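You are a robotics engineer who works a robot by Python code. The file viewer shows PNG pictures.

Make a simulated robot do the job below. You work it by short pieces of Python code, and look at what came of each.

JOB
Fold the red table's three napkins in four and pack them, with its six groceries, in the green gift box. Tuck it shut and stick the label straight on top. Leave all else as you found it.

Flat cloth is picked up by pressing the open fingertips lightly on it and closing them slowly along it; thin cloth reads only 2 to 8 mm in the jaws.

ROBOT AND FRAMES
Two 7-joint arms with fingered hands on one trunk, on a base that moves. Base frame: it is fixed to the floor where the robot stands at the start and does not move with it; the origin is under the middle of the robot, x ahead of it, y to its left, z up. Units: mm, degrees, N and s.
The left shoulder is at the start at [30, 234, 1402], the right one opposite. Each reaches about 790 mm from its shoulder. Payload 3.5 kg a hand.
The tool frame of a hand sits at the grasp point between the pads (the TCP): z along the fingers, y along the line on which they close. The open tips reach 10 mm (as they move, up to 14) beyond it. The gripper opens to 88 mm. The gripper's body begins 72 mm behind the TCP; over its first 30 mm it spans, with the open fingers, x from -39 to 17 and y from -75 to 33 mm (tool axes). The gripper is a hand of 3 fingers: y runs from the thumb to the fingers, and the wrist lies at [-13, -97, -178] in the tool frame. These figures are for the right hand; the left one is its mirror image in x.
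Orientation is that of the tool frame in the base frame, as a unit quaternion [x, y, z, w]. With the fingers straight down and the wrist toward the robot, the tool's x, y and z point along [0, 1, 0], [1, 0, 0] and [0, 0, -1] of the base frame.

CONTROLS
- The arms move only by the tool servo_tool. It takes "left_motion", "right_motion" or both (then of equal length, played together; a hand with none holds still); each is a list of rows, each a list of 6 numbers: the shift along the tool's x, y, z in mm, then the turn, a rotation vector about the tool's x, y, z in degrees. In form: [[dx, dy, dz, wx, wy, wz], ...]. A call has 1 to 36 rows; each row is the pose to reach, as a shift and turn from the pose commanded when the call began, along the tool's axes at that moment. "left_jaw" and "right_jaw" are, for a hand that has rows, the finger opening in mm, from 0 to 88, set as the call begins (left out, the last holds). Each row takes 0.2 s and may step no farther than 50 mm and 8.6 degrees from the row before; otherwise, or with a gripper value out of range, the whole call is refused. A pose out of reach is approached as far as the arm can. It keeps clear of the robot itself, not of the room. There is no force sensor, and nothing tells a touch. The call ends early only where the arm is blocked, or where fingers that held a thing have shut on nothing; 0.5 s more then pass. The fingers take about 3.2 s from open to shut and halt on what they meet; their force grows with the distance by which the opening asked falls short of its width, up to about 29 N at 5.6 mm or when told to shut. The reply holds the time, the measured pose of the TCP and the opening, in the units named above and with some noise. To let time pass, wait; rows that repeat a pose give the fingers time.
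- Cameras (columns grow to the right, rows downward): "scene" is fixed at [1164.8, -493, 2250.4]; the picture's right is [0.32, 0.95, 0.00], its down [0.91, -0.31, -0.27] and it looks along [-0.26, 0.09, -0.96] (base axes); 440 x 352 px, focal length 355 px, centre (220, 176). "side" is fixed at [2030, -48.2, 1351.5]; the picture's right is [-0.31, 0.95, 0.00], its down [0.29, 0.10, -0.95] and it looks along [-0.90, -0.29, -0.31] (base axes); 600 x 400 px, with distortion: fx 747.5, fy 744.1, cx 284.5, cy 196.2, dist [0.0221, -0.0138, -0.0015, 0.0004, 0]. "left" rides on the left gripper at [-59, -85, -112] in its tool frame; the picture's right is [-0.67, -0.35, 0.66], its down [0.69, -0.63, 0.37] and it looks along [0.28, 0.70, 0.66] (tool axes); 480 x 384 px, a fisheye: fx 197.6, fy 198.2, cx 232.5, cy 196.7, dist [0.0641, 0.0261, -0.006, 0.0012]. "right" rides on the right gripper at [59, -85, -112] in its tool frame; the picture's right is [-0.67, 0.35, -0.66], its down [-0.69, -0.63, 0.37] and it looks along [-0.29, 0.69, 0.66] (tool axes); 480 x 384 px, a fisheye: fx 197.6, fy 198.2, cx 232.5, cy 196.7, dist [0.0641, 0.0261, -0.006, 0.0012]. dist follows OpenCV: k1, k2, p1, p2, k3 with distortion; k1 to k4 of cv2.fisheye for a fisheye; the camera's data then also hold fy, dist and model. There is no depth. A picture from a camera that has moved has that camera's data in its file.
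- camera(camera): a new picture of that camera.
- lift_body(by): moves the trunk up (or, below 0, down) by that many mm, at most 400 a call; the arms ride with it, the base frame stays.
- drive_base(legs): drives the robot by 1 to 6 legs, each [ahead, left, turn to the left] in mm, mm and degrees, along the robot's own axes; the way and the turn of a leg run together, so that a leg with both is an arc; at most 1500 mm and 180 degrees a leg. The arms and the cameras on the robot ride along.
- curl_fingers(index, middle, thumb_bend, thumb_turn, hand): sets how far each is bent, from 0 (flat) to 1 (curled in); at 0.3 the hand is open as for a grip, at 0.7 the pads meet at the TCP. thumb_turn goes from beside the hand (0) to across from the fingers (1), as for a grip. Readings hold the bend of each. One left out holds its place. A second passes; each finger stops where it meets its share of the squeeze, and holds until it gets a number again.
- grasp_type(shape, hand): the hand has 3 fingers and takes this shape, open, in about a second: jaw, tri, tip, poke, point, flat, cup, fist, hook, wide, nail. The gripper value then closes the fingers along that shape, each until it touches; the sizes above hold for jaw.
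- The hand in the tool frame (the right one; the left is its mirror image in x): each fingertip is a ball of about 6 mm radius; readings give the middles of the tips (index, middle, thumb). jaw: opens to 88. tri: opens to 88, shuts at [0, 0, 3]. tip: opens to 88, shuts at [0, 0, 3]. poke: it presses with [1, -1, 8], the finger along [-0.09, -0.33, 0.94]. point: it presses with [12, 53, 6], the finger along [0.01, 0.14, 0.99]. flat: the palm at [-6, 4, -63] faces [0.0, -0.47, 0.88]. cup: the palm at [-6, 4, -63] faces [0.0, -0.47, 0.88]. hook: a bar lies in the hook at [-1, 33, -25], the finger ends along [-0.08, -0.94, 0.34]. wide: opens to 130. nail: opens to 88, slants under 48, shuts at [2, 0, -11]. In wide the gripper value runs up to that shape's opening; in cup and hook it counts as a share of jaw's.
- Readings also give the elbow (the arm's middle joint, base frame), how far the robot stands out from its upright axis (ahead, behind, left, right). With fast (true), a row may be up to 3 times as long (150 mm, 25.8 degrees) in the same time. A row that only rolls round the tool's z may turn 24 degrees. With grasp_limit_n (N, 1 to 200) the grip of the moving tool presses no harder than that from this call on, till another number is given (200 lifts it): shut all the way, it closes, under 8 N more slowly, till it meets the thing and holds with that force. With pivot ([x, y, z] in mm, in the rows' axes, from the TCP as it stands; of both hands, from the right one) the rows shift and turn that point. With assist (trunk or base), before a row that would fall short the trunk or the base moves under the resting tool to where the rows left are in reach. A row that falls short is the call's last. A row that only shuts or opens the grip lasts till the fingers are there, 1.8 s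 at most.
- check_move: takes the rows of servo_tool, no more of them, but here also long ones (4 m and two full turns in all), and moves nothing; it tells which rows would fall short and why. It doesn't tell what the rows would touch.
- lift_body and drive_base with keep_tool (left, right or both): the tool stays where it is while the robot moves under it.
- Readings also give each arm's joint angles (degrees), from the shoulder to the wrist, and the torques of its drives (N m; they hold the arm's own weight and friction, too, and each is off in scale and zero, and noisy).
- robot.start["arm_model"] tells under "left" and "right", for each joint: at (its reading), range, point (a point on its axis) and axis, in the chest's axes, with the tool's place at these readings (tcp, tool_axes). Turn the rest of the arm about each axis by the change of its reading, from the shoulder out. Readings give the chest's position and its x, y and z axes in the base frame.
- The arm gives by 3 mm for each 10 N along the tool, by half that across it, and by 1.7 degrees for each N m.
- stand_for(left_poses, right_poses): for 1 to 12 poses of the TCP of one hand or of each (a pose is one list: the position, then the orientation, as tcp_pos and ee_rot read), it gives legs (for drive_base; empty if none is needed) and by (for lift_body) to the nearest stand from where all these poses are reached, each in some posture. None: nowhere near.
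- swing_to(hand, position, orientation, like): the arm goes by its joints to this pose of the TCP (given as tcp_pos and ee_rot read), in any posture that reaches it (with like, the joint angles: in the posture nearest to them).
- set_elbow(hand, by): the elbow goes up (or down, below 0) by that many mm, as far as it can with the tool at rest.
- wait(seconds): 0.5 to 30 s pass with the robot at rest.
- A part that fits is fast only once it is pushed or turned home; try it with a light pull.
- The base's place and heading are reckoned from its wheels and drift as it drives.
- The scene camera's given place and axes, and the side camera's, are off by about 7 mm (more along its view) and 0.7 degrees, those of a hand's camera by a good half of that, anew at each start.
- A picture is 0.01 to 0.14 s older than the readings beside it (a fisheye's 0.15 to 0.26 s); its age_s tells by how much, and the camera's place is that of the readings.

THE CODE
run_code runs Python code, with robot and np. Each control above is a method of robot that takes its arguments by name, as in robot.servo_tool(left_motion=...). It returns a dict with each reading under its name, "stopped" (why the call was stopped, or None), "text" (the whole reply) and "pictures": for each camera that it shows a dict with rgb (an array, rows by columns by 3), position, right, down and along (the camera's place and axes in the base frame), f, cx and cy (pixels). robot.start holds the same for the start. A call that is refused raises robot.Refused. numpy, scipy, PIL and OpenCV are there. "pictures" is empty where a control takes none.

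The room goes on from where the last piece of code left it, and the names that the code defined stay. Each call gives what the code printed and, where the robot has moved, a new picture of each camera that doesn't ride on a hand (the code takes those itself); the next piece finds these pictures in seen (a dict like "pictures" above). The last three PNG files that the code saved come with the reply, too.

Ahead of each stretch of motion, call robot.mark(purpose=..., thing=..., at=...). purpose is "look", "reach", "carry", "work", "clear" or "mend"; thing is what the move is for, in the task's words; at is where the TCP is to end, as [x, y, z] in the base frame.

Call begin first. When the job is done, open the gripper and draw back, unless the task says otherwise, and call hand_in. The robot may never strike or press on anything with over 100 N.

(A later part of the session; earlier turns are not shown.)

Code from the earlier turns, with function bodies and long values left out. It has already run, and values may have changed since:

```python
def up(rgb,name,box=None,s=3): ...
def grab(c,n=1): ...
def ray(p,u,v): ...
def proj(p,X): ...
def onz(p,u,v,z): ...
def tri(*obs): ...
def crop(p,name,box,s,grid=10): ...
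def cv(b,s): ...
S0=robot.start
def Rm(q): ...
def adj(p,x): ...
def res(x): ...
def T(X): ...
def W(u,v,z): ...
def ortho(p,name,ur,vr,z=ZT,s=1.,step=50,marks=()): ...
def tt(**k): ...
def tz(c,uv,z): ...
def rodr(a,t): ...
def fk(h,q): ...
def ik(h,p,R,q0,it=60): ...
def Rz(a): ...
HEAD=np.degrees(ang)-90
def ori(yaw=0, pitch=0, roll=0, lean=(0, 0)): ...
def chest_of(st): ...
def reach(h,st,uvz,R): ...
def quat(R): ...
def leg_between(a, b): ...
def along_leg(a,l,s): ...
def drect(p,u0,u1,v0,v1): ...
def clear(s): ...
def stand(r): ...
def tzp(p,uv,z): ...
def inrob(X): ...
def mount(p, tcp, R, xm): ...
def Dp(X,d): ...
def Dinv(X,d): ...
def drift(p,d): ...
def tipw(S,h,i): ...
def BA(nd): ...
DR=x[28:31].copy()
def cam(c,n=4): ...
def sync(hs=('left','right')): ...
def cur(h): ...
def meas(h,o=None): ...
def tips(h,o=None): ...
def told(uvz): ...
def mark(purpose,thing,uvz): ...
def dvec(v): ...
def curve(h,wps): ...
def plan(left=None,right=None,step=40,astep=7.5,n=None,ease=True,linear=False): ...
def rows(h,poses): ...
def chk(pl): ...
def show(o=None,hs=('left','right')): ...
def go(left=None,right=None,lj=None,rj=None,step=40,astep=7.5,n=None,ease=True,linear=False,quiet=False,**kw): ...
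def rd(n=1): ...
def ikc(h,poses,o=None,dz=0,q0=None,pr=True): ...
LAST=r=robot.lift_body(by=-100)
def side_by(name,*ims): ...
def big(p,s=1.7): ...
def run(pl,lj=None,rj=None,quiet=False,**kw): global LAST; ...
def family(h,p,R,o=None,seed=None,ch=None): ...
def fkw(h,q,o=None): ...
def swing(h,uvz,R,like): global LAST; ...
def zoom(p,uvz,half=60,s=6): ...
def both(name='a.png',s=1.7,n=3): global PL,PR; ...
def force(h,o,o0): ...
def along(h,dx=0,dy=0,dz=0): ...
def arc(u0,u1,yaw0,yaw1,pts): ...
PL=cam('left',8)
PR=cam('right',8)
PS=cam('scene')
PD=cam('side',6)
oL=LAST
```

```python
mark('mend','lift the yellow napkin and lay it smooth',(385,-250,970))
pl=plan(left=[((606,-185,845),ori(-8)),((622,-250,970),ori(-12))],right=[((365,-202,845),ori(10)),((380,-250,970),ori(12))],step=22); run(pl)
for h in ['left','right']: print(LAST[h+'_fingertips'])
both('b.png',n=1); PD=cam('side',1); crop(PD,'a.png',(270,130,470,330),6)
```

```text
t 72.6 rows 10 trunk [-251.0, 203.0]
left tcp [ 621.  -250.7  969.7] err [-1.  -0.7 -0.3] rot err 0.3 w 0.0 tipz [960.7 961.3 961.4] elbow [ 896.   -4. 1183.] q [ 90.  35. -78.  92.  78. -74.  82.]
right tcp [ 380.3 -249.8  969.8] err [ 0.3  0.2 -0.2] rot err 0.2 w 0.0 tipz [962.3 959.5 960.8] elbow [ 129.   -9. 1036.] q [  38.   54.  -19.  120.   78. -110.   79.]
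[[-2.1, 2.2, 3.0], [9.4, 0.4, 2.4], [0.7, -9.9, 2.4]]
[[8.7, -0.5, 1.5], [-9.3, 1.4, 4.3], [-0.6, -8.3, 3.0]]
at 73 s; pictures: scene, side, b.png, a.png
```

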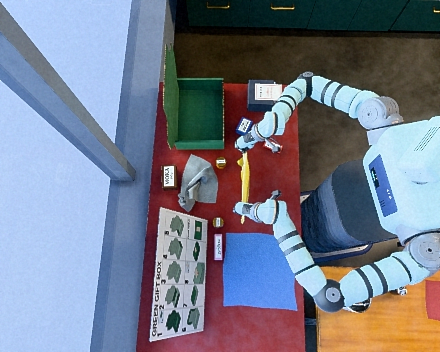

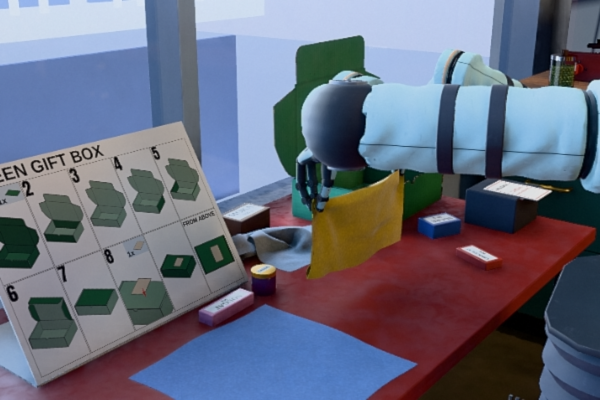

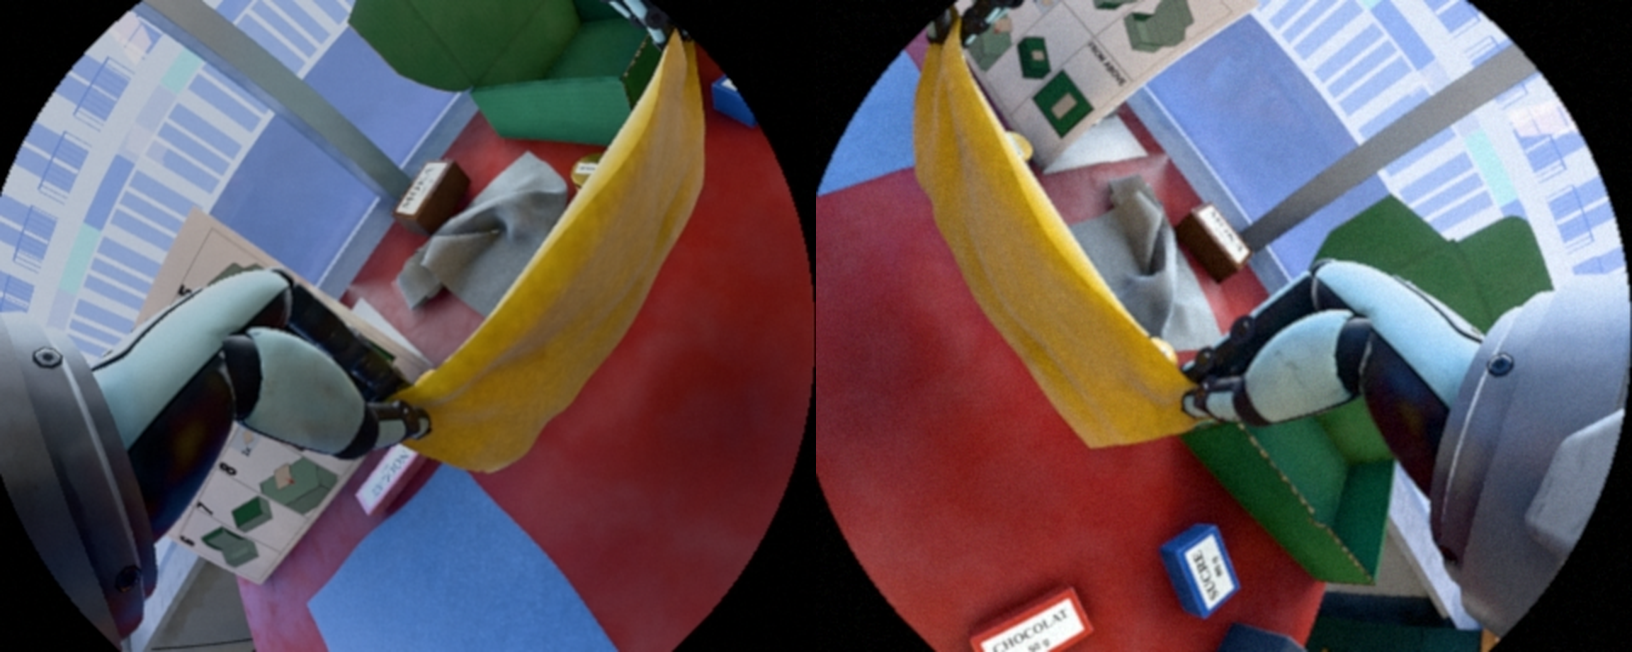

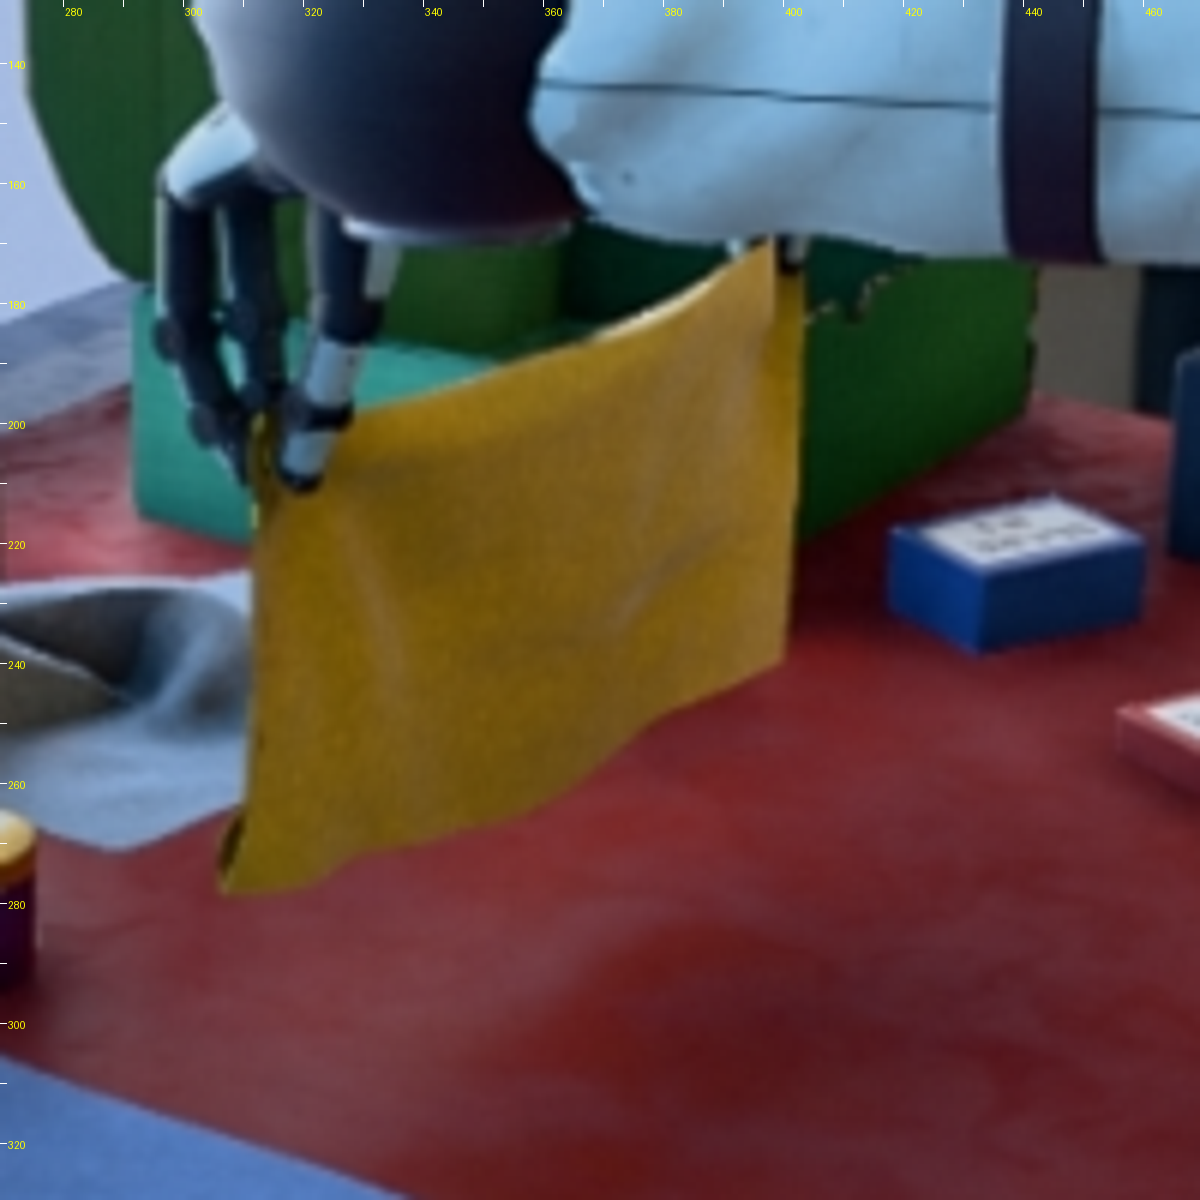

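```python
mark('work','lay the halved yellow napkin down',(380,-130,818))
pl=plan(left=[((622,-258,932),ori(-12)),((622,-232,902),ori(-12,5)),((622,-130,817),ori(-12,20))],right=[((380,-258,932),ori(12)),((380,-232,902),ori(12,5)),((380,-130,817),ori(12,20))],step=18); chk(pl); run(pl)
mark('clear','yellow napkin',(360,-130,880))
pL=cur('left')[0];pR=cur('right')[0]
go(left=[(pL+[1,2,1],None)],right=[(pR+[-1,2,1],None)],lj=30,rj=30,n=4,quiet=True)
go(left=[((636,-120,845),ori(-15,15)),((690,-130,900),ori(-40,5))],right=[((368,-122,845),ori(15,15)),((400,-160,900),ori(50,0))],step=30)
both('b.png',n=2); PS=cam('scene'); PD=cam('side',4); crop(PD,'a.png',(300,230,480,335),7); ortho(PS,'c.png',(320,700),(-350,-50),s=2.5)
```

```text
CHECK {'left': 13, 'right': 13} every row is in reach
left fingertips at the last pose, as now bent (base frame): [[997.0, -237.0, 815.0], [1007.0, -241.0, 814.0], [1005.0, -229.0, 811.0]]
right fingertips at the last pose, as now bent (base frame): [[783.0, -151.0, 815.0], [764.0, -151.0, 814.0], [774.0, -144.0, 811.0]]
t 76.5 rows 13 trunk [-251.0, 203.0]
left tcp [ 622.  -130.   816.1] err [-0.  -0.  -0.9] rot err 0.2 w 0.0 tipz [808.  808.  803.7] elbow [ 938.   70. 1027.] q [ 58.  36. -88. 115.  16. -81. 113.]
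right tcp [ 379.8 -129.2  816.9] err [-0.2  0.8 -0.1] rot err 0.4 w 0.0 tipz [807.3 807.6 805.5] elbow [103. 186. 949.] q [ -5.  45. -29. 133.   5. -68.  75.]
t 80.4 rows 8 trunk [-251.0, 203.0]
left tcp [ 689.9 -130.9  899.9] err [-0.1 -0.9 -0.1] rot err 0.4 w 30.0 tipz [891.2 892.5 890.2] elbow [1000.   69. 1198.] q [ 87.  59. -98. 120.  52. -37.  64.]
right tcp [ 399.9 -159.7  899.8] err [-0.1  0.3 -0.2] rot err 0.4 w 29.6 tipz [891.1 890.4 891.2] elbow [  68.   37. 1081.] q [ 29.  71. -33. 128.  76. -67.  37.]
at 80 s; pictures: scene, side, b.png, a.png, c.png
```

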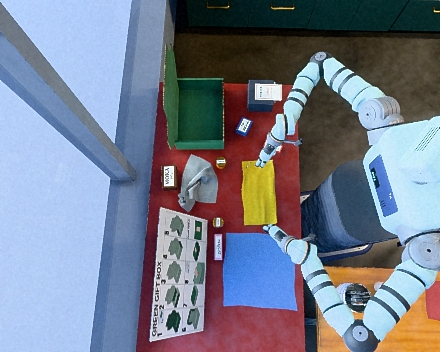

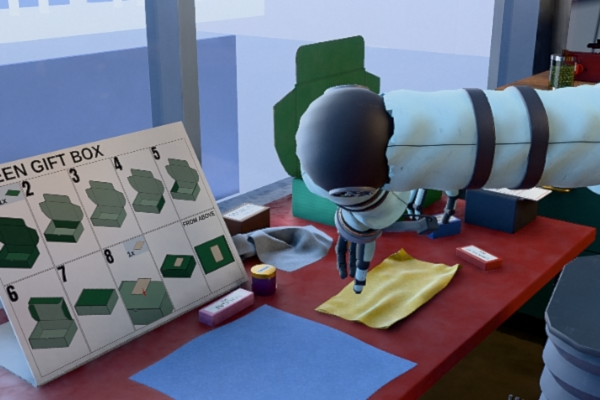

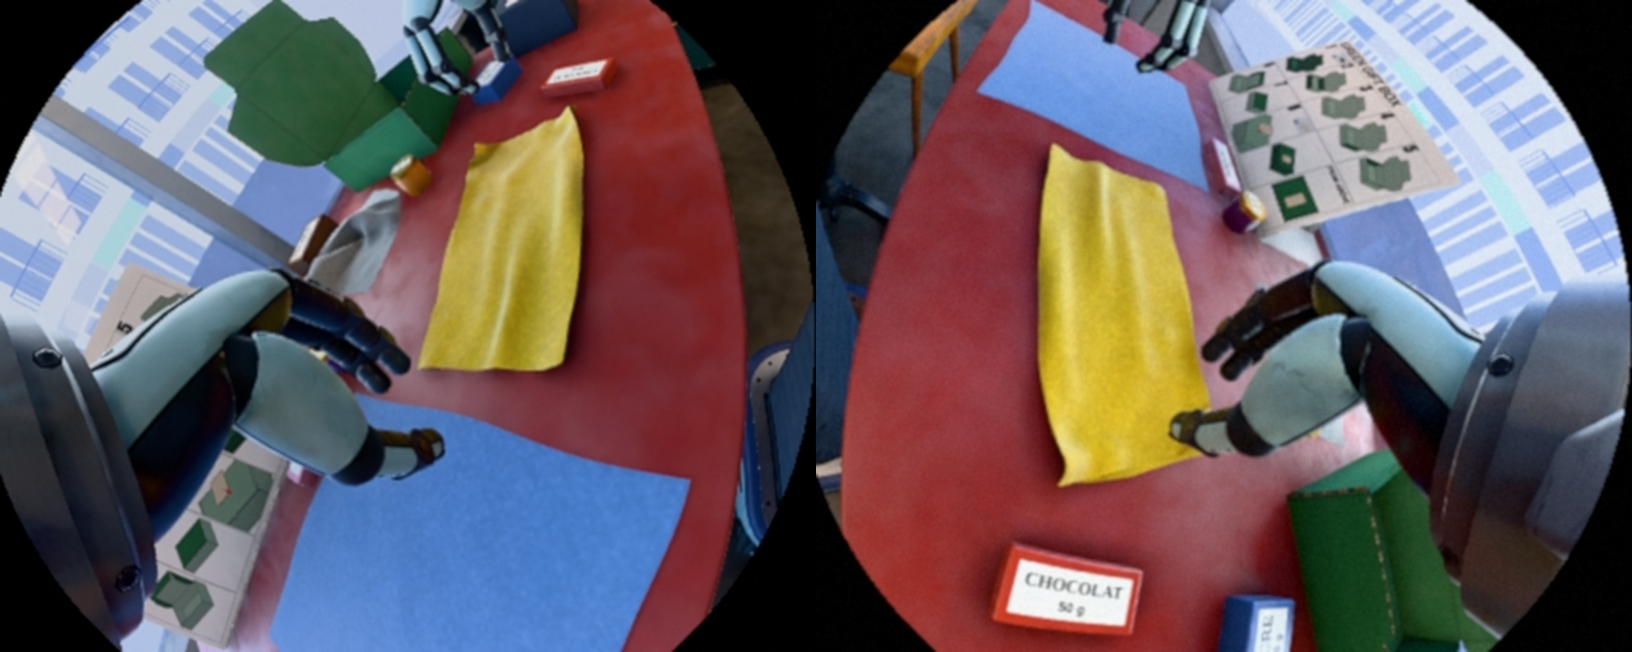

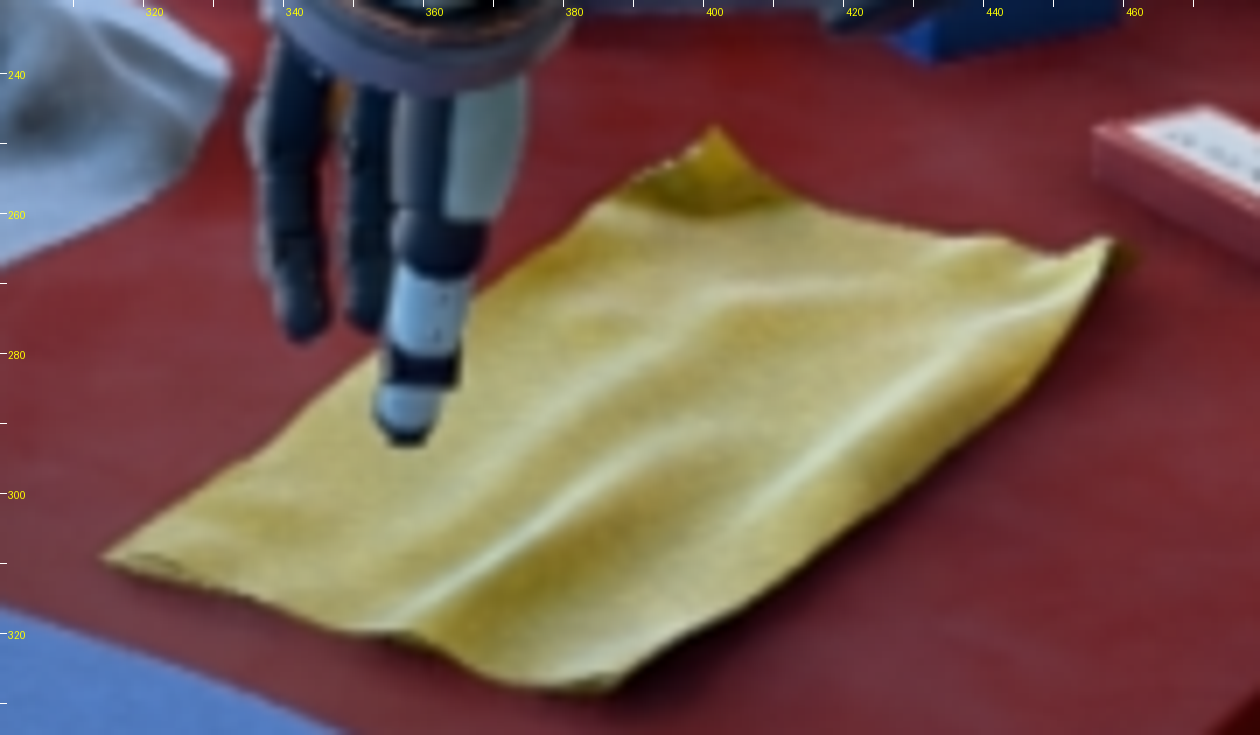

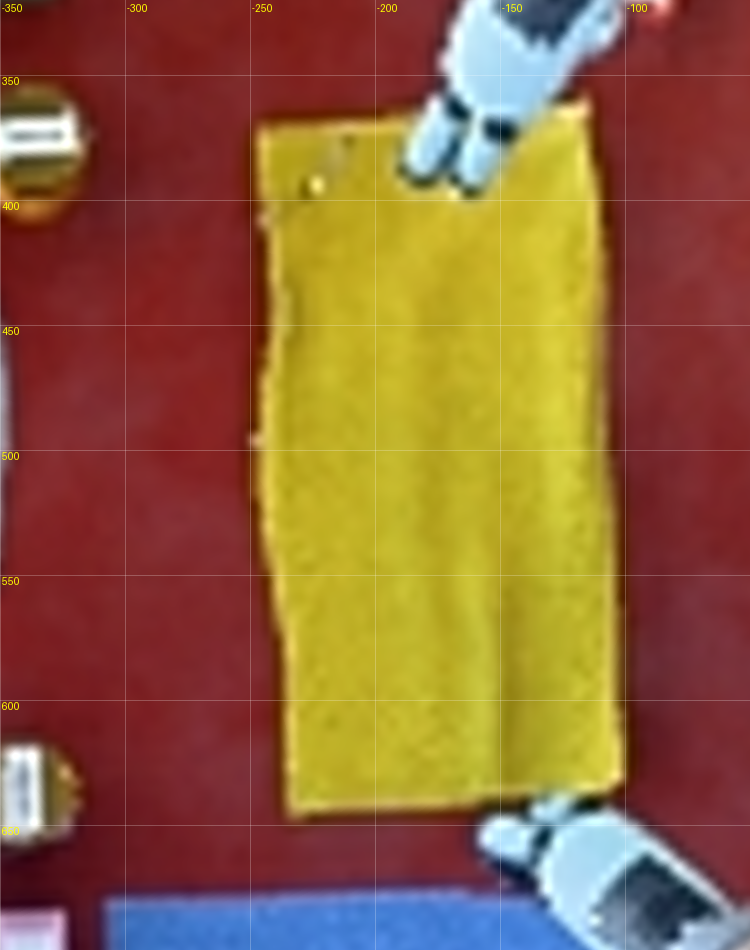

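```python
def gpos(pt,R,dy=3):
    return np.array(pt,float)+dvec(R@[0,dy,0])
RL=ori(-85);RR_=ori(95)
aL=gpos((498.5,-124,820),RL); aR=gpos((507.5,-229,820),RR_)
mark('reach','yellow napkin, middle line',aR)
pl=plan(left=[(aL+[20,0,40],ori(-78)),(aL,RL)],right=[(aR+[-12,5,40],ori(88)),(aR,RR_)],step=35); chk(pl)
for h in pl: ikc(h,pl[h])
```

```text
CHECK {'left': 8, 'right': 8} every row is in reach
left fingertips at the last pose, as now bent (base frame): [[865.0, -175.0, 815.0], [861.0, -188.0, 816.0], [905.0, -191.0, 817.0]]
right fingertips at the last pose, as now bent (base frame): [[883.0, -289.0, 817.0], [879.0, -302.0, 817.0], [841.0, -282.0, 817.0]]
left maxerr [0. 0. 0. 0. 0. 0. 0. 0.] q [  90.   18. -103.   82.  114.  -29.  -21.] elbow [ 818.  -24. 1143.]
right maxerr [0. 0. 0. 0. 0. 0. 0. 0.] q [ 49.  41. -45.  82. 107. -75. -30.] elbow [ 209.  -51. 1020.]
at 80 s; pictures: scene, side
```

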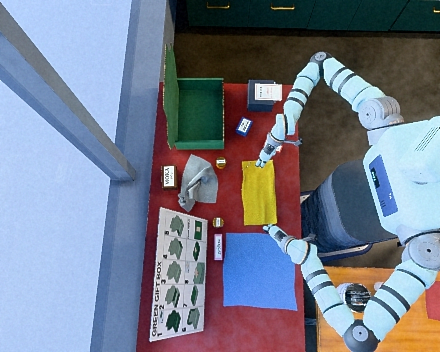

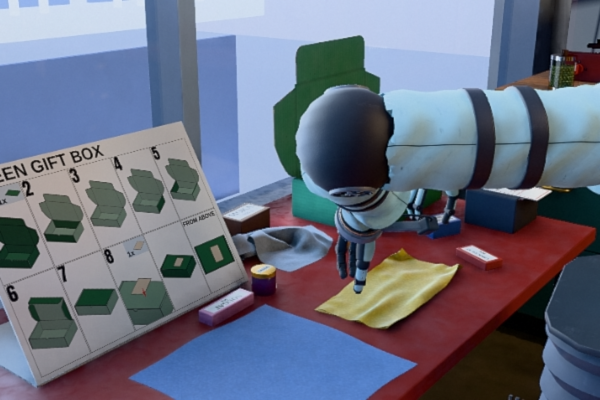

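```python
run(pl,lj=37,rj=37); oL=LAST
both('b.png',n=2)
mk=list(tips('left')[:,:2])+list(tips('right')[:,:2])
side_by('c.png',ortho(PL,None,(340,680),(-280,-70),z=804,s=3,step=20,marks=mk),ortho(PR,None,(340,680),(-280,-70),z=804,s=3,step=20,marks=mk))
print(LAST['left_fingertips'],LAST['right_fingertips'])
```

```text
t 82.6 rows 8 trunk [-251.0, 203.0]
left tcp [ 495.1 -124.5  818.6] err [-0.4 -0.2 -1.4] rot err 0.5 w 35.7 tipz [808.4 808.3 810.5] elbow [ 818.  -22. 1142.] q [  90.   18. -102.   82.  114.  -30.  -21.]
right tcp [ 510.4 -228.7  819.9] err [-0.1  0.1 -0.1] rot err 0.4 w 35.7 tipz [810.6 810.6 811. ] elbow [ 208.  -50. 1019.] q [ 49.  41. -45.  83. 106. -75. -29.]
[[-4.6, 23.4, 4.1], [8.6, 24.1, 4.1], [0.3, -24.9, 2.2]] [[5.1, 22.9, 3.2], [-9.9, 25.3, 3.2], [-0.2, -24.7, 3.0]]
at 83 s; pictures: scene, side, b.png, c.png
```

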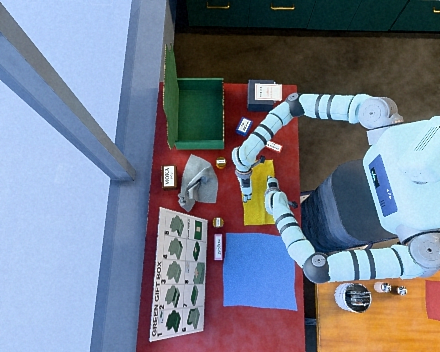

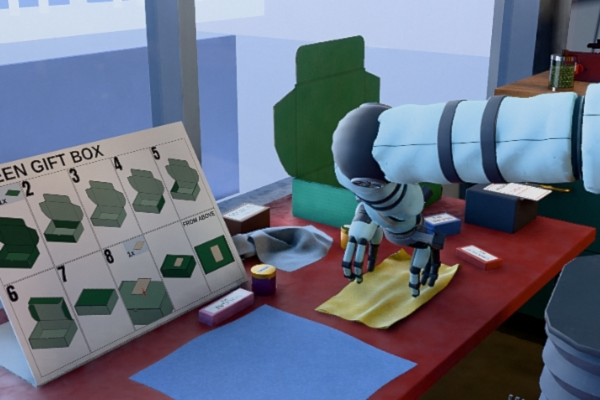

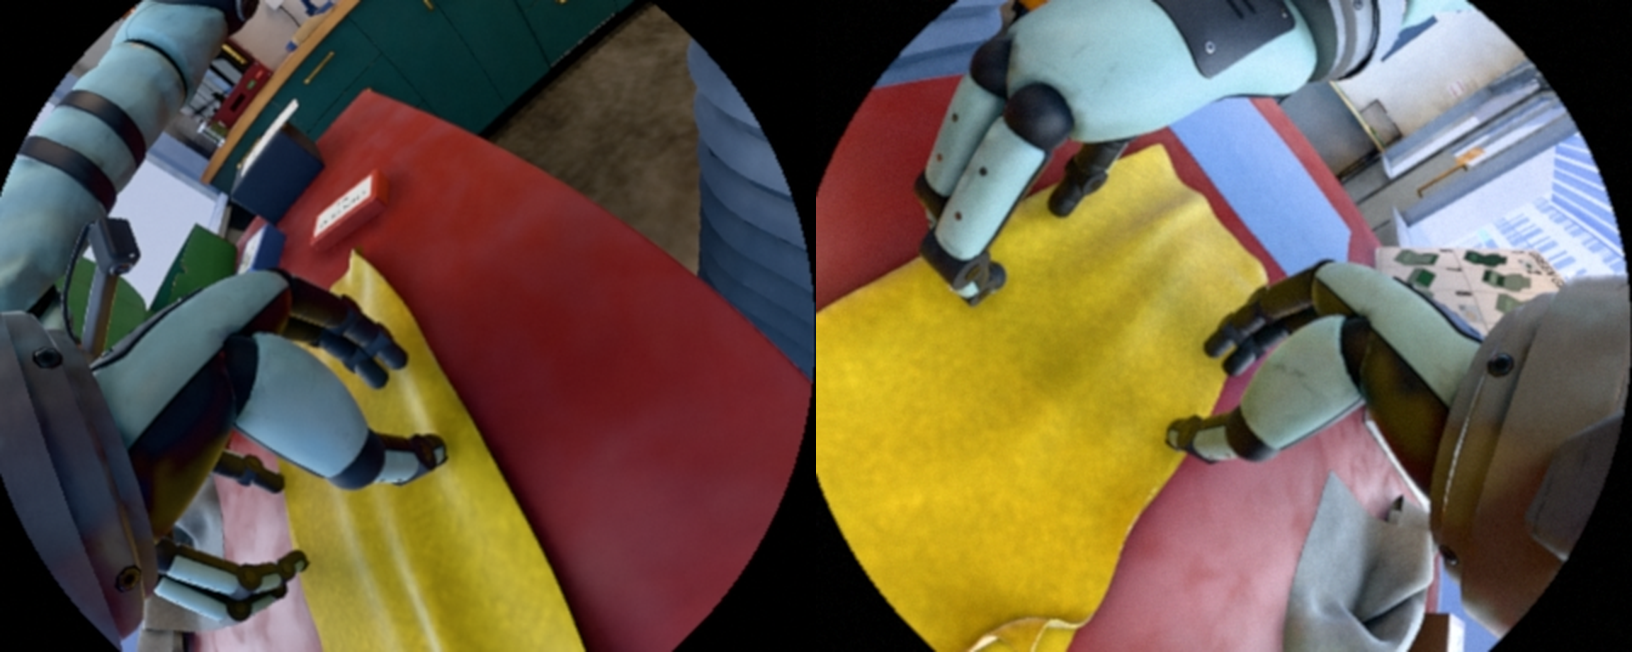

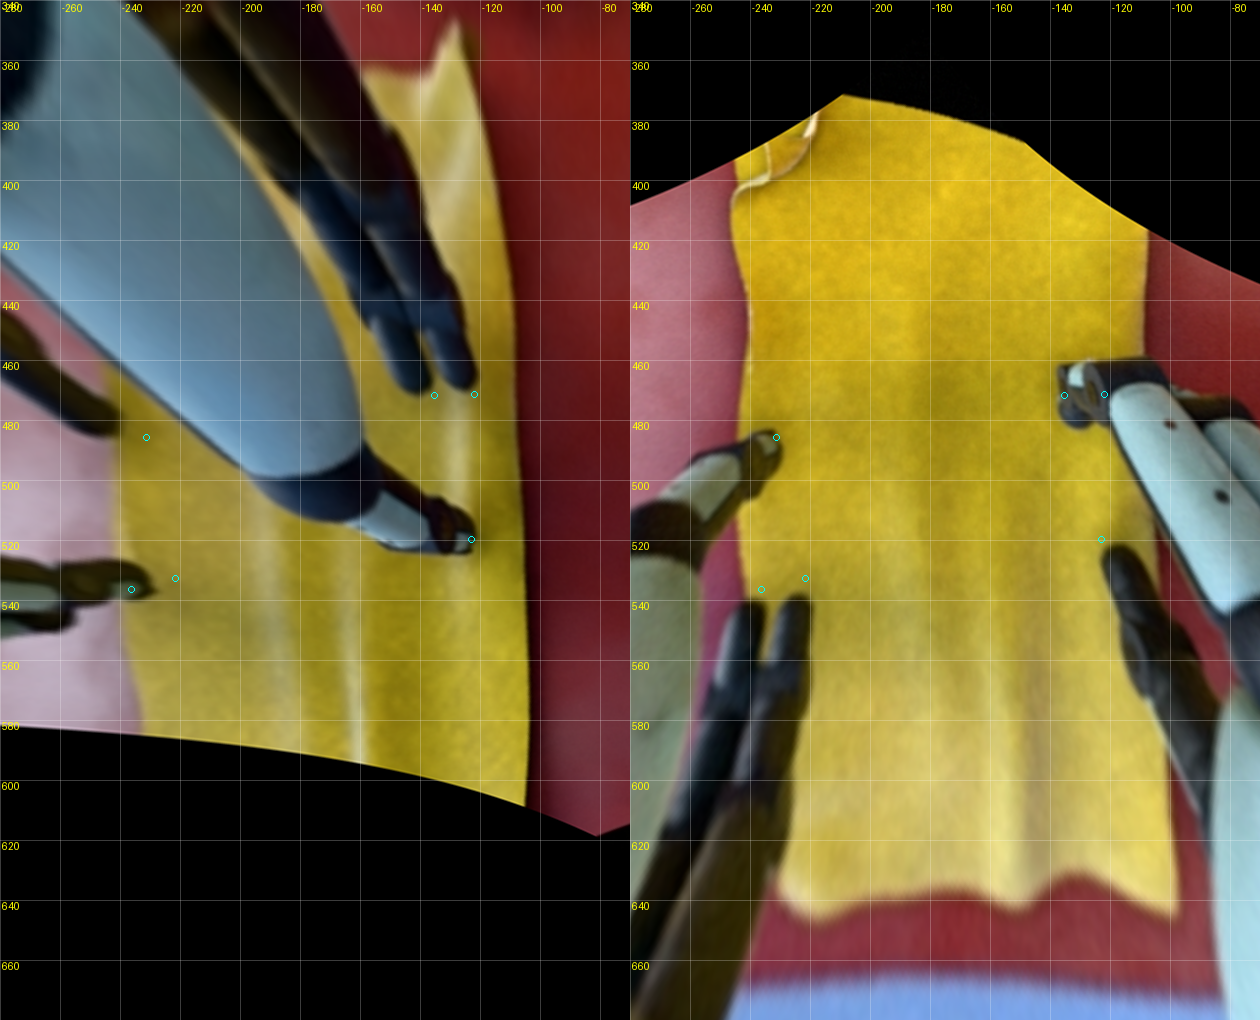

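```python
RL=ori(-85,1.5)
aL=gpos((498.5,-124,809.2),RL); aR=gpos((507,-223,808.5),RR_); aL[2]=809.2
go(left=[(aL,RL)],right=[(aR,RR_)],n=3)
mark('work','pinch the yellow napkin at its middle line',aR)
go(left=[(aL,RL)],right=[(aR,RR_)],lj=0,rj=0,n=3,grasp_limit_n=11)
for h in ['left','right']: print(force(h,LAST,oL),LAST[h+'_fingertips'])
both('b.png',n=1); side_by('a.png',zoom(PL,cur('left')[0]),zoom(PR,cur('right')[0]))
```

```text
t 83.6 rows 3 trunk [-251.0, 203.0]
left tcp [ 495.8 -124.3  810.4] err [ 0.3 -0.1  1.2] rot err 0.6 w 36.1 tipz [800.7 801.5 801.8] elbow [ 822.  -20. 1131.] q [  87.   19. -101.   81.  113.  -29.  -23.]
right tcp [ 510.4 -222.4  810.7] err [0.4 0.4 2.2] rot err 0.2 w 36.1 tipz [801.5 801.8 802. ] elbow [ 207.  -45. 1013.] q [ 47.  41. -45.  83. 105. -74. -30.]
t 86.1 rows 3 trunk [-251.0, 203.0]
left tcp [ 495.1 -124.6  811.3] err [-0.4 -0.3  2.1] rot err 0.6 w 0.0 tipz [802.4 801.6 802.2] elbow [ 822.  -20. 1131.] q [  87.   18. -101.   81.  114.  -29.  -23.]
right tcp [ 510.  -221.5  811.4] err [0.  1.2 2.9] rot err 0.2 w 0.0 tipz [801.6 801.8 800.9] elbow [ 206.  -45. 1014.] q [ 47.  41. -45.  83. 105. -74. -30.]
[ 1.7 -0.6  8.7] [[-5.3, 1.6, 2.9], [8.4, 3.1, 3.7], [0.8, -11.4, 2.9]]
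[-1.4  1.5  7.4] [[0.8, 2.8, 3.8], [-9.3, 3.7, 3.6], [-1.6, -8.6, 4.5]]
at 86 s; pictures: scene, side, b.png, a.png
```

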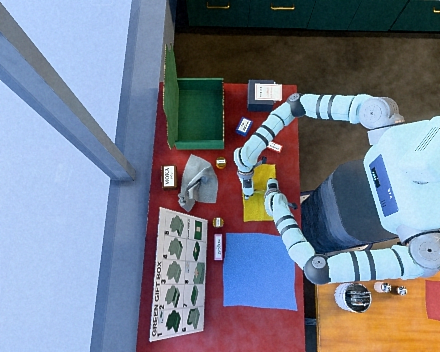

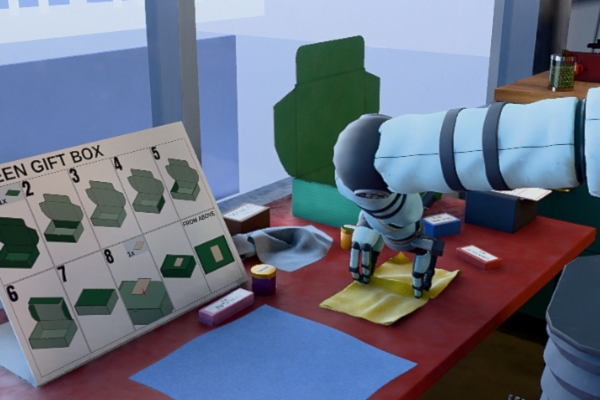

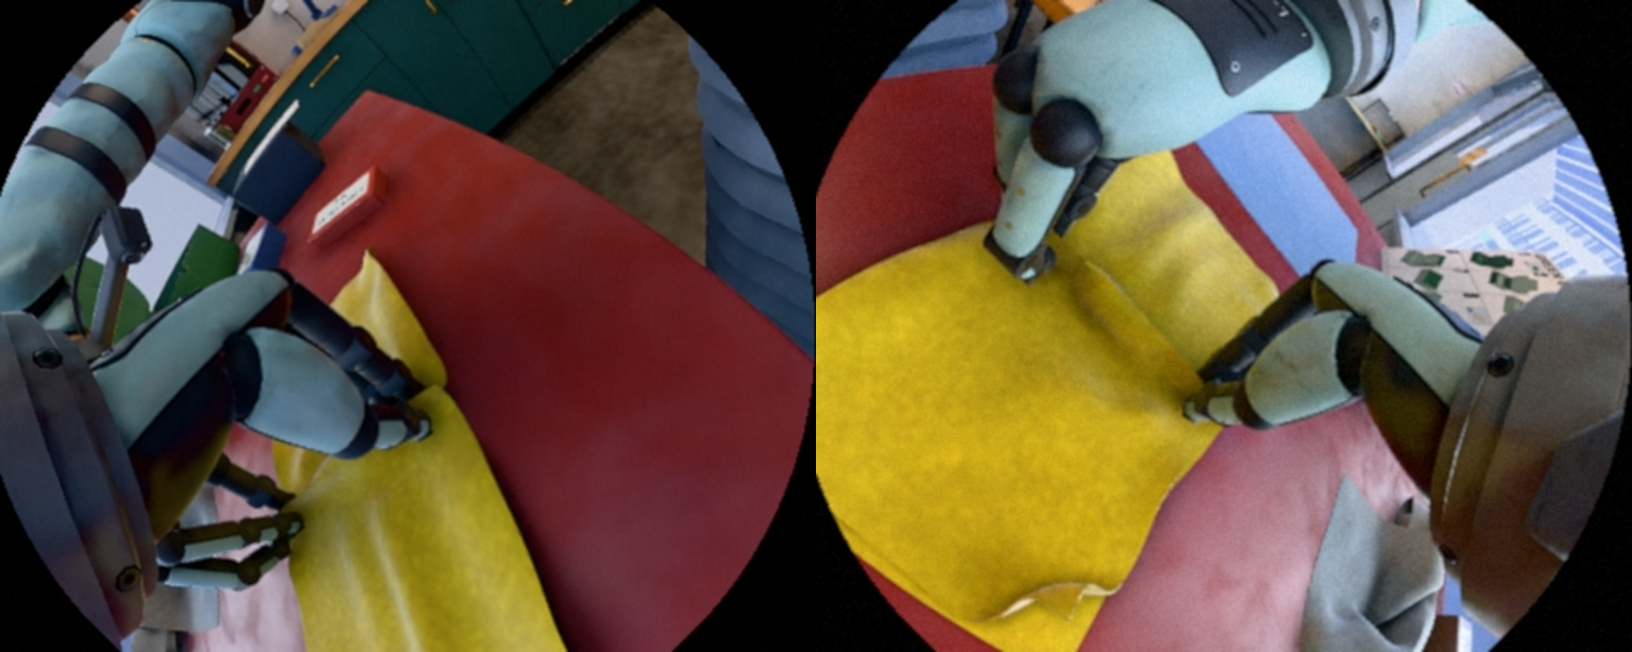

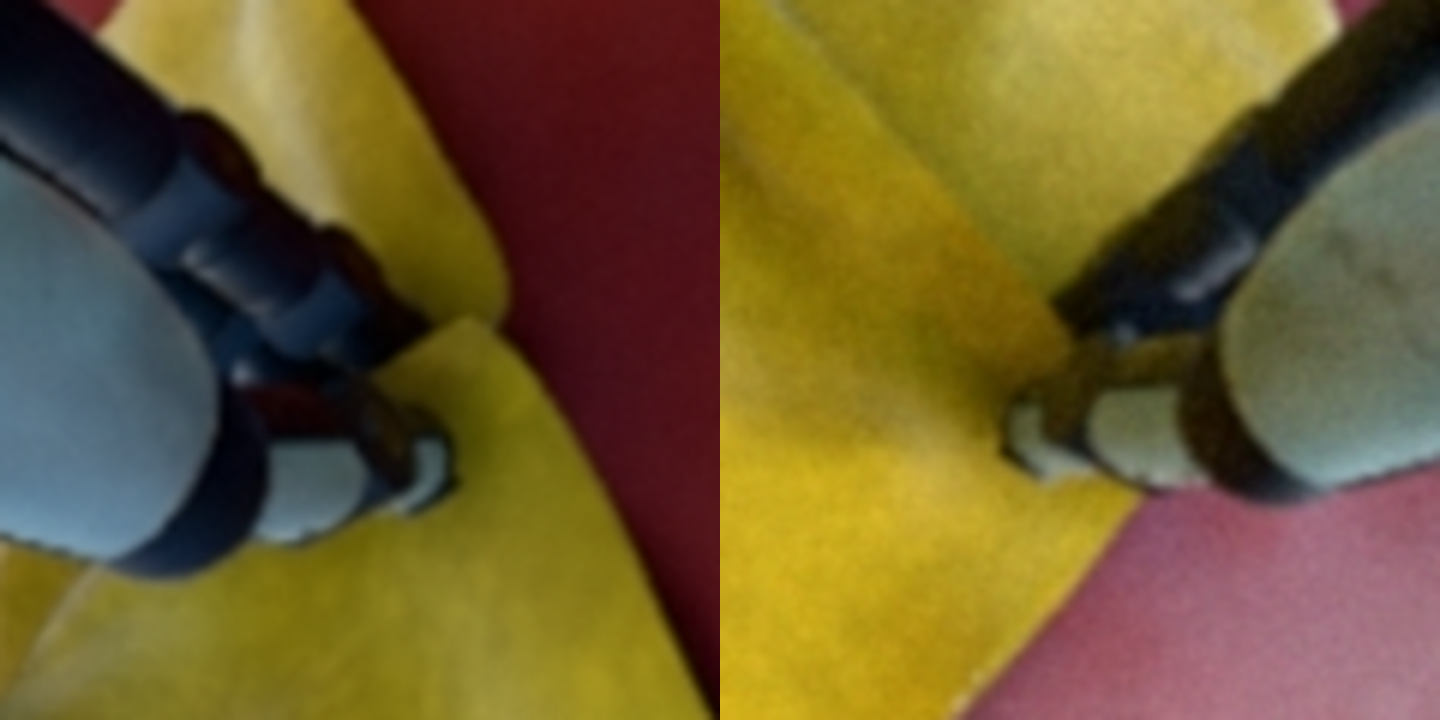

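```python
mark('work','fold the yellow napkin in four',(495,-260,1030))
pl=plan(left=[((496,-127,860),ori(-86)),((490,-165,1030),ori(-90))],right=[((509,-226,860),ori(94)),((496,-265,1030),ori(90))],step=24); chk(pl); run(pl)
for h in ['left','right']: print(LAST[h+'_fingertips'])
both('b.png',n=1); PD=cam('side',1); crop(PD,'a.png',(280,90,480,300),6)
def chest_model(u,v,yaw,d):
    th=np.radians(0.2+1.5e-4*d*d); Rb=Rz(HEAD+yaw); c=W(u,v,1380-d)+Rb@np.array([-26+290*np.sin(th),-2,0]); R=Rb@rodr([0,1,0],th)
    return Dinv(c,DR),Rz(-DR[2])@R
def truestand():
    a=LAST['robot x, y, heading']; t=T(Dp([a[0],a[1],0],DR)); return np.array([t[0],t[1],a[2]+DR[2]-HEAD])
print(truestand(),chest_model(*truestand(),203)[0],LAST['chest position'])
def ikm(h,ch,p,R,q0=None):
    c,Rc=ch; q,e=ik(h,Rc.T@(told(p)-c),Rc.T@Rz(-DR[2])@R,LAST[h+'_joint angles'] if q0 is None else q0); return q,e,T(Dp(Rc@fk(h,q)[2][3]+c,DR))
for st in [(270,220,0,300),(270,220,0,340),(300,220,5,340),(270,240,0,380)]:
    ch=chest_model(*st); print(st)
    for h,p,R in [('right',(280,-487,1030),ori(90,lean=(20,0))),('right',(285,-487,935),ori(90,lean=(20,0))),('right',(170,-487,825),ori(90,lean=(20,0))),('left',(280,-387,1030),ori(-90,lean=(10,0))),('left',(170,-387,825),ori(-90,lean=(10,0)))]:
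        q,e,el=ikm(h,ch,p,R); print('  ',h,round(e),np.round(q),np.round(el))
```

```text
CHECK {'left': 11, 'right': 11} every row is in reach
left fingertips at the last pose, as now bent (base frame): [[864.0, -216.0, 1026.0], [857.0, -229.0, 1025.0], [873.0, -226.0, 1026.0]]
right fingertips at the last pose, as now bent (base frame): [[839.0, -317.0, 1026.0], [837.0, -327.0, 1027.0], [827.0, -316.0, 1026.0]]
t 88.8 rows 11 trunk [-251.0, 203.0]
left tcp [ 489.  -165.4 1029.4] err [-1.  -0.4 -0.6] rot err 0.6 w 0.0 tipz [1020.5 1019.6 1020.5] elbow [ 824.  -20. 1249.] q [106.  26. -86.  80. 141. -58. -22.]
right tcp [ 496.6 -264.2 1029.4] err [ 0.6  0.8 -0.6] rot err 0.3 w 0.0 tipz [1019.6 1019.8 1018.9] elbow [ 192.  -90. 1135.] q [ 69.  53. -42.  88. 126. -91.  -8.]
[[-5.3, 1.6, 2.9], [8.4, 3.1, 3.7], [1.0, -9.7, 3.0]]
[[0.8, 2.8, 3.8], [-9.3, 3.7, 3.6], [-1.6, -8.6, 4.5]]
[539.77582261 292.90177339  11.51963953] [1069.23950272  183.86257479 1177.        ] [1064.0, 182.3, 1174.6]
(270, 220, 0, 300)
   right 0 [107.  19. -39.  29. 111. -90. -41.] [  76. -183. 1123.]
   right 0 [ 95.  19. -39.  38. 104. -81. -44.] [  61. -185. 1059.]
   right 0 [ 78.  28. -35.  46. 104. -78. -57.] [ -16. -165.  986.]
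   left 0 [115.  45. -81.  70. 145. -71. -28.] [ 577. -164. 1179.]
   left 0 [100.  21. -87.  56. 128. -50. -36.] [ 479. -185. 1064.]
(270, 220, 0, 340)
   right 0 [112.  24. -39.  38. 114. -94. -32.] [  59. -203. 1092.]
   right 0 [ 99.  24. -40.  49. 106. -86. -34.] [  40. -206. 1025.]
   right 0 [ 80.  34. -35.  59. 105. -82. -46.] [ -43. -180.  948.]
   left 0 [123.  48. -81.  73. 147. -75. -23.] [ 583. -174. 1158.]
   left 0 [108.  27. -88.  66. 126. -49. -27.] [ 498. -206. 1055.]
(300, 220, 5, 340)
   right 0 [103.  38. -38.  55. 117. -98. -25.] [  44. -223. 1071.]
   right 0 [ 91.  37. -38.  63. 108. -88. -28.] [  29. -220. 1008.]
   right 0 [ 73.  46. -31.  68. 109. -83. -44.] [ -45. -182.  942.]
   left 0 [125.  34. -79.  61. 148. -77. -25.] [ 573. -165. 1155.]
   left 0 [110.  11. -84.  48. 131. -55. -33.] [ 479. -179. 1040.]
(270, 240, 0, 380)
   right 0 [124.  23. -38.  26. 116. -99. -35.] [  85. -193. 1088.]
   right 0 [108.  25. -39.  46. 108. -90. -32.] [  47. -207. 1009.]
   right 0 [ 88.  37. -33.  61. 107. -87. -41.] [ -45. -186.  925.]
   left 0 [131.  48. -79.  68. 151. -82. -21.] [ 572. -172. 1131.]
   left 0 [116.  30. -86.  68. 128. -54. -24.] [ 502. -206. 1035.]
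at 90 s; pictures: scene, side, b.png, a.png
```

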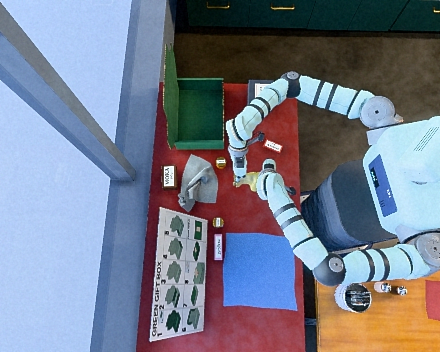

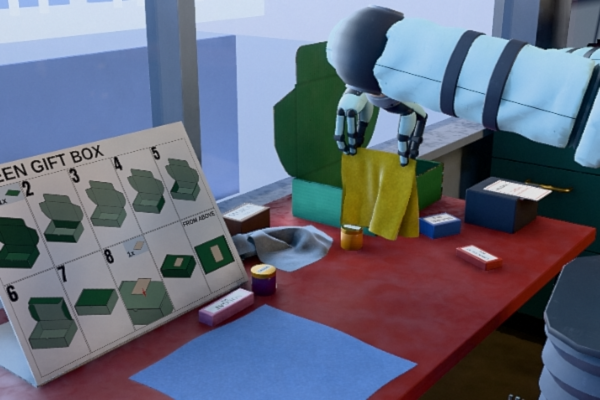

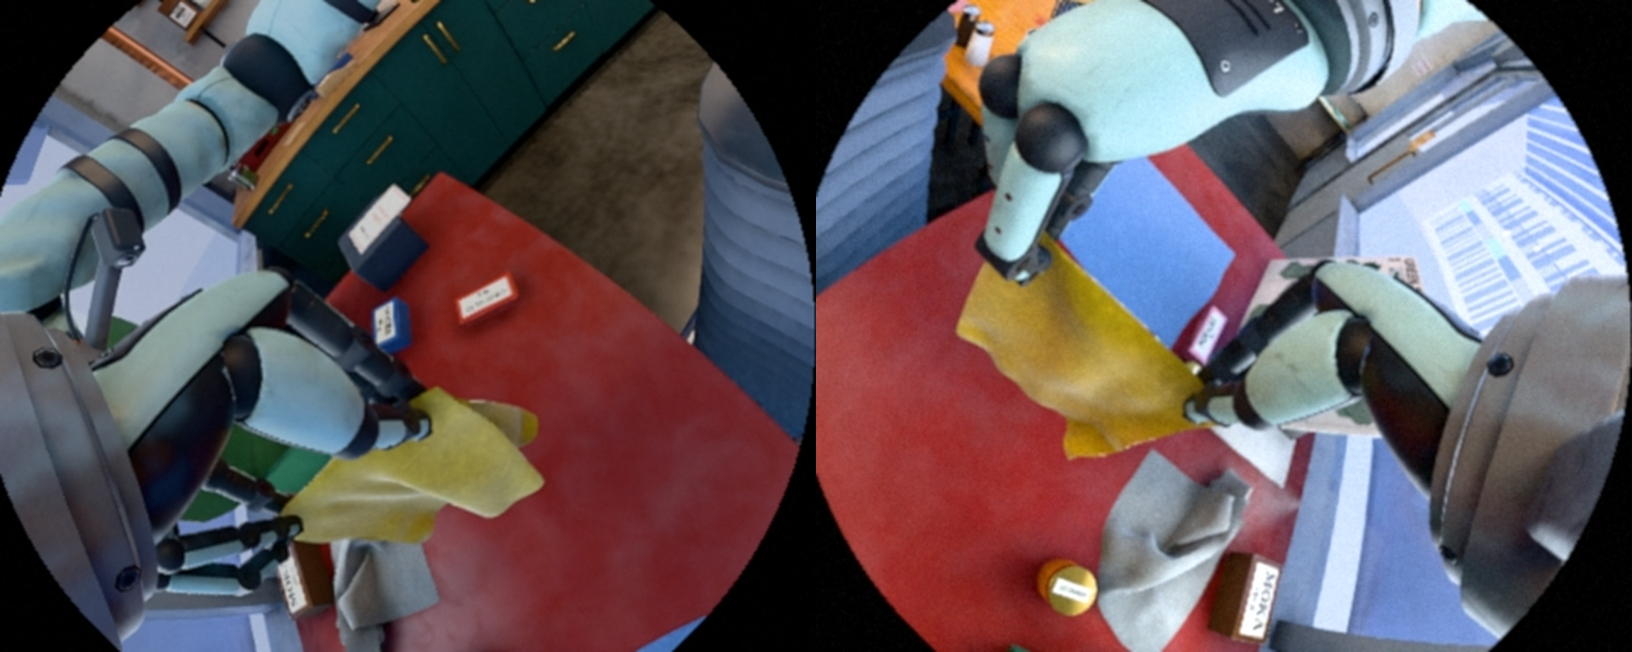

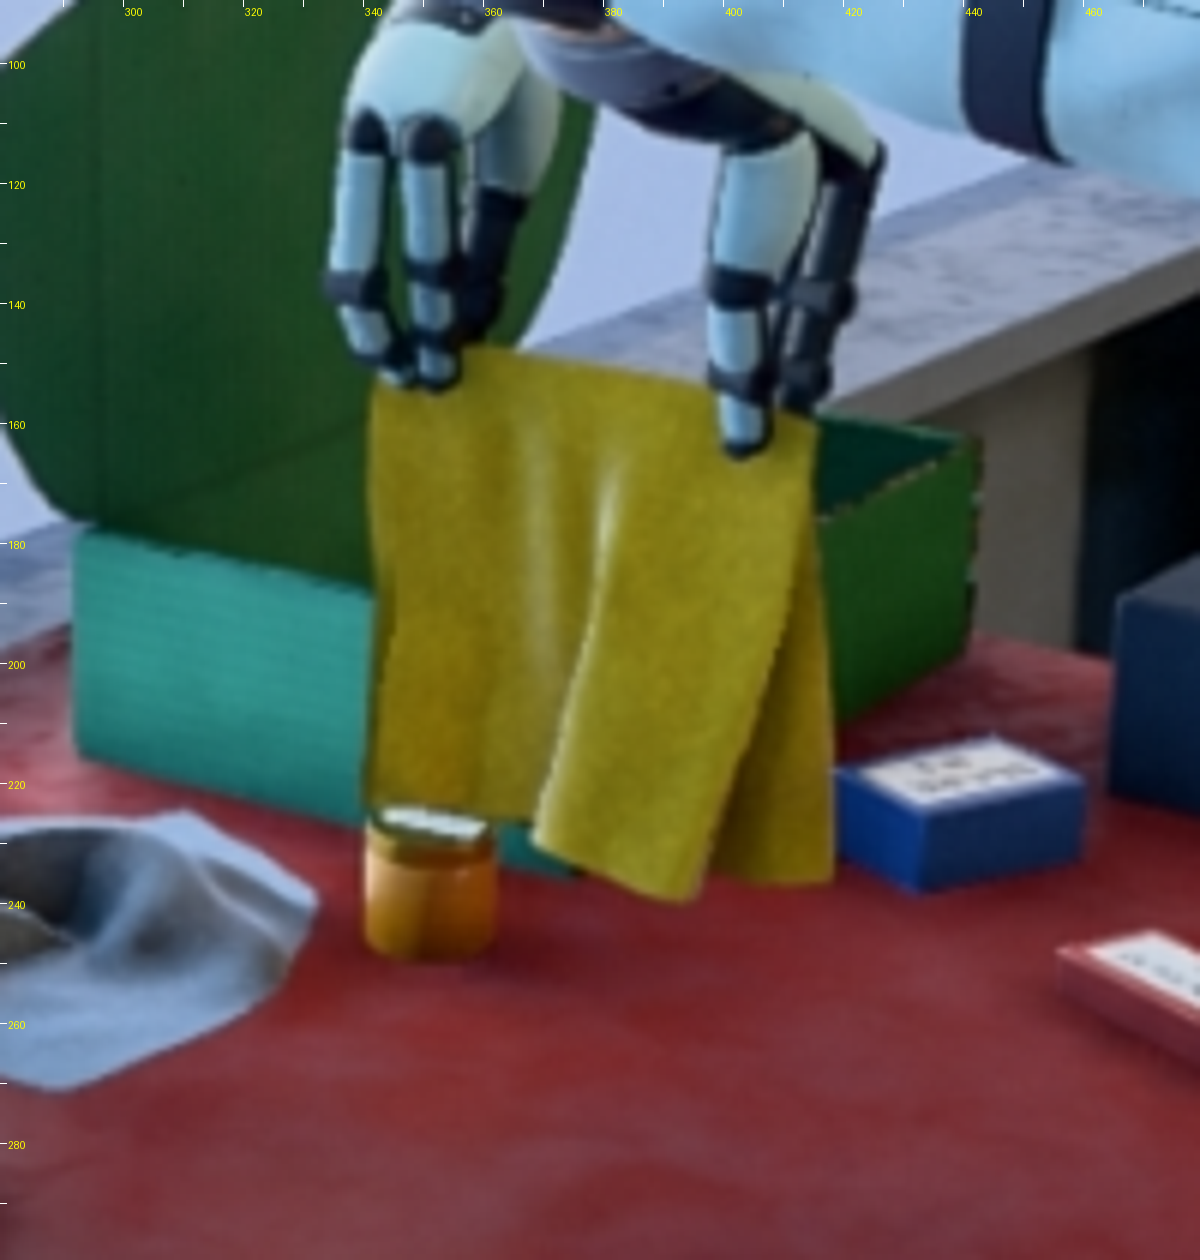

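```python
def drive_to(u,v,yaw,**kw):
    global LAST
    s=truestand(); l=leg_between(np.array([s[0],s[1],s[2]-90]),np.array([u,v,yaw-90.]))
    LAST=r=robot.drive_base(legs=[l],**kw); print('leg',np.round(l),r['stopped'],{k:v for k,v in r.items() if k not in S0},'t',r['time_s'],'stand',np.round(truestand(),1)); sync(); show()
def lift(by,**kw):
    global LAST
    LAST=r=robot.lift_body(by=by,**kw); print(r['stopped'],{k:v for k,v in r.items() if k not in S0},'t',r['time_s'],r['trunk travel left (down, up)'],'chest',np.round(T(Dp(r['chest position'],DR))),'pitch',np.round(np.degrees(np.arccos(r['chest axes'][2][2])),1)); sync(); show()
mark('carry','yellow napkin to the gift box',(280,-480,1030))
drive_to(300,228,3)
both('b.png',n=3)
```

```text
leg [  34. -246.   -9.] None {} t 92.0 stand [296.9 225.1   3.2]
left tcp [ 183.6 -220.3 1029.2] err [0. 0. 0.] rot err 0.0 w 0.0 tipz [1020.3 1019.4 1020.3] elbow [ 537. -124. 1249.] q [106.  26. -86.  80. 141. -58. -22.]
right tcp [ 176.9 -319.4 1029.7] err [0. 0. 0.] rot err 0.0 w 0.0 tipz [1020.8 1020.1 1019.2] elbow [ -99. -103. 1135.] q [ 69.  53. -42.  88. 126. -91.  -8.]
at 93 s; pictures: scene, side, b.png
```

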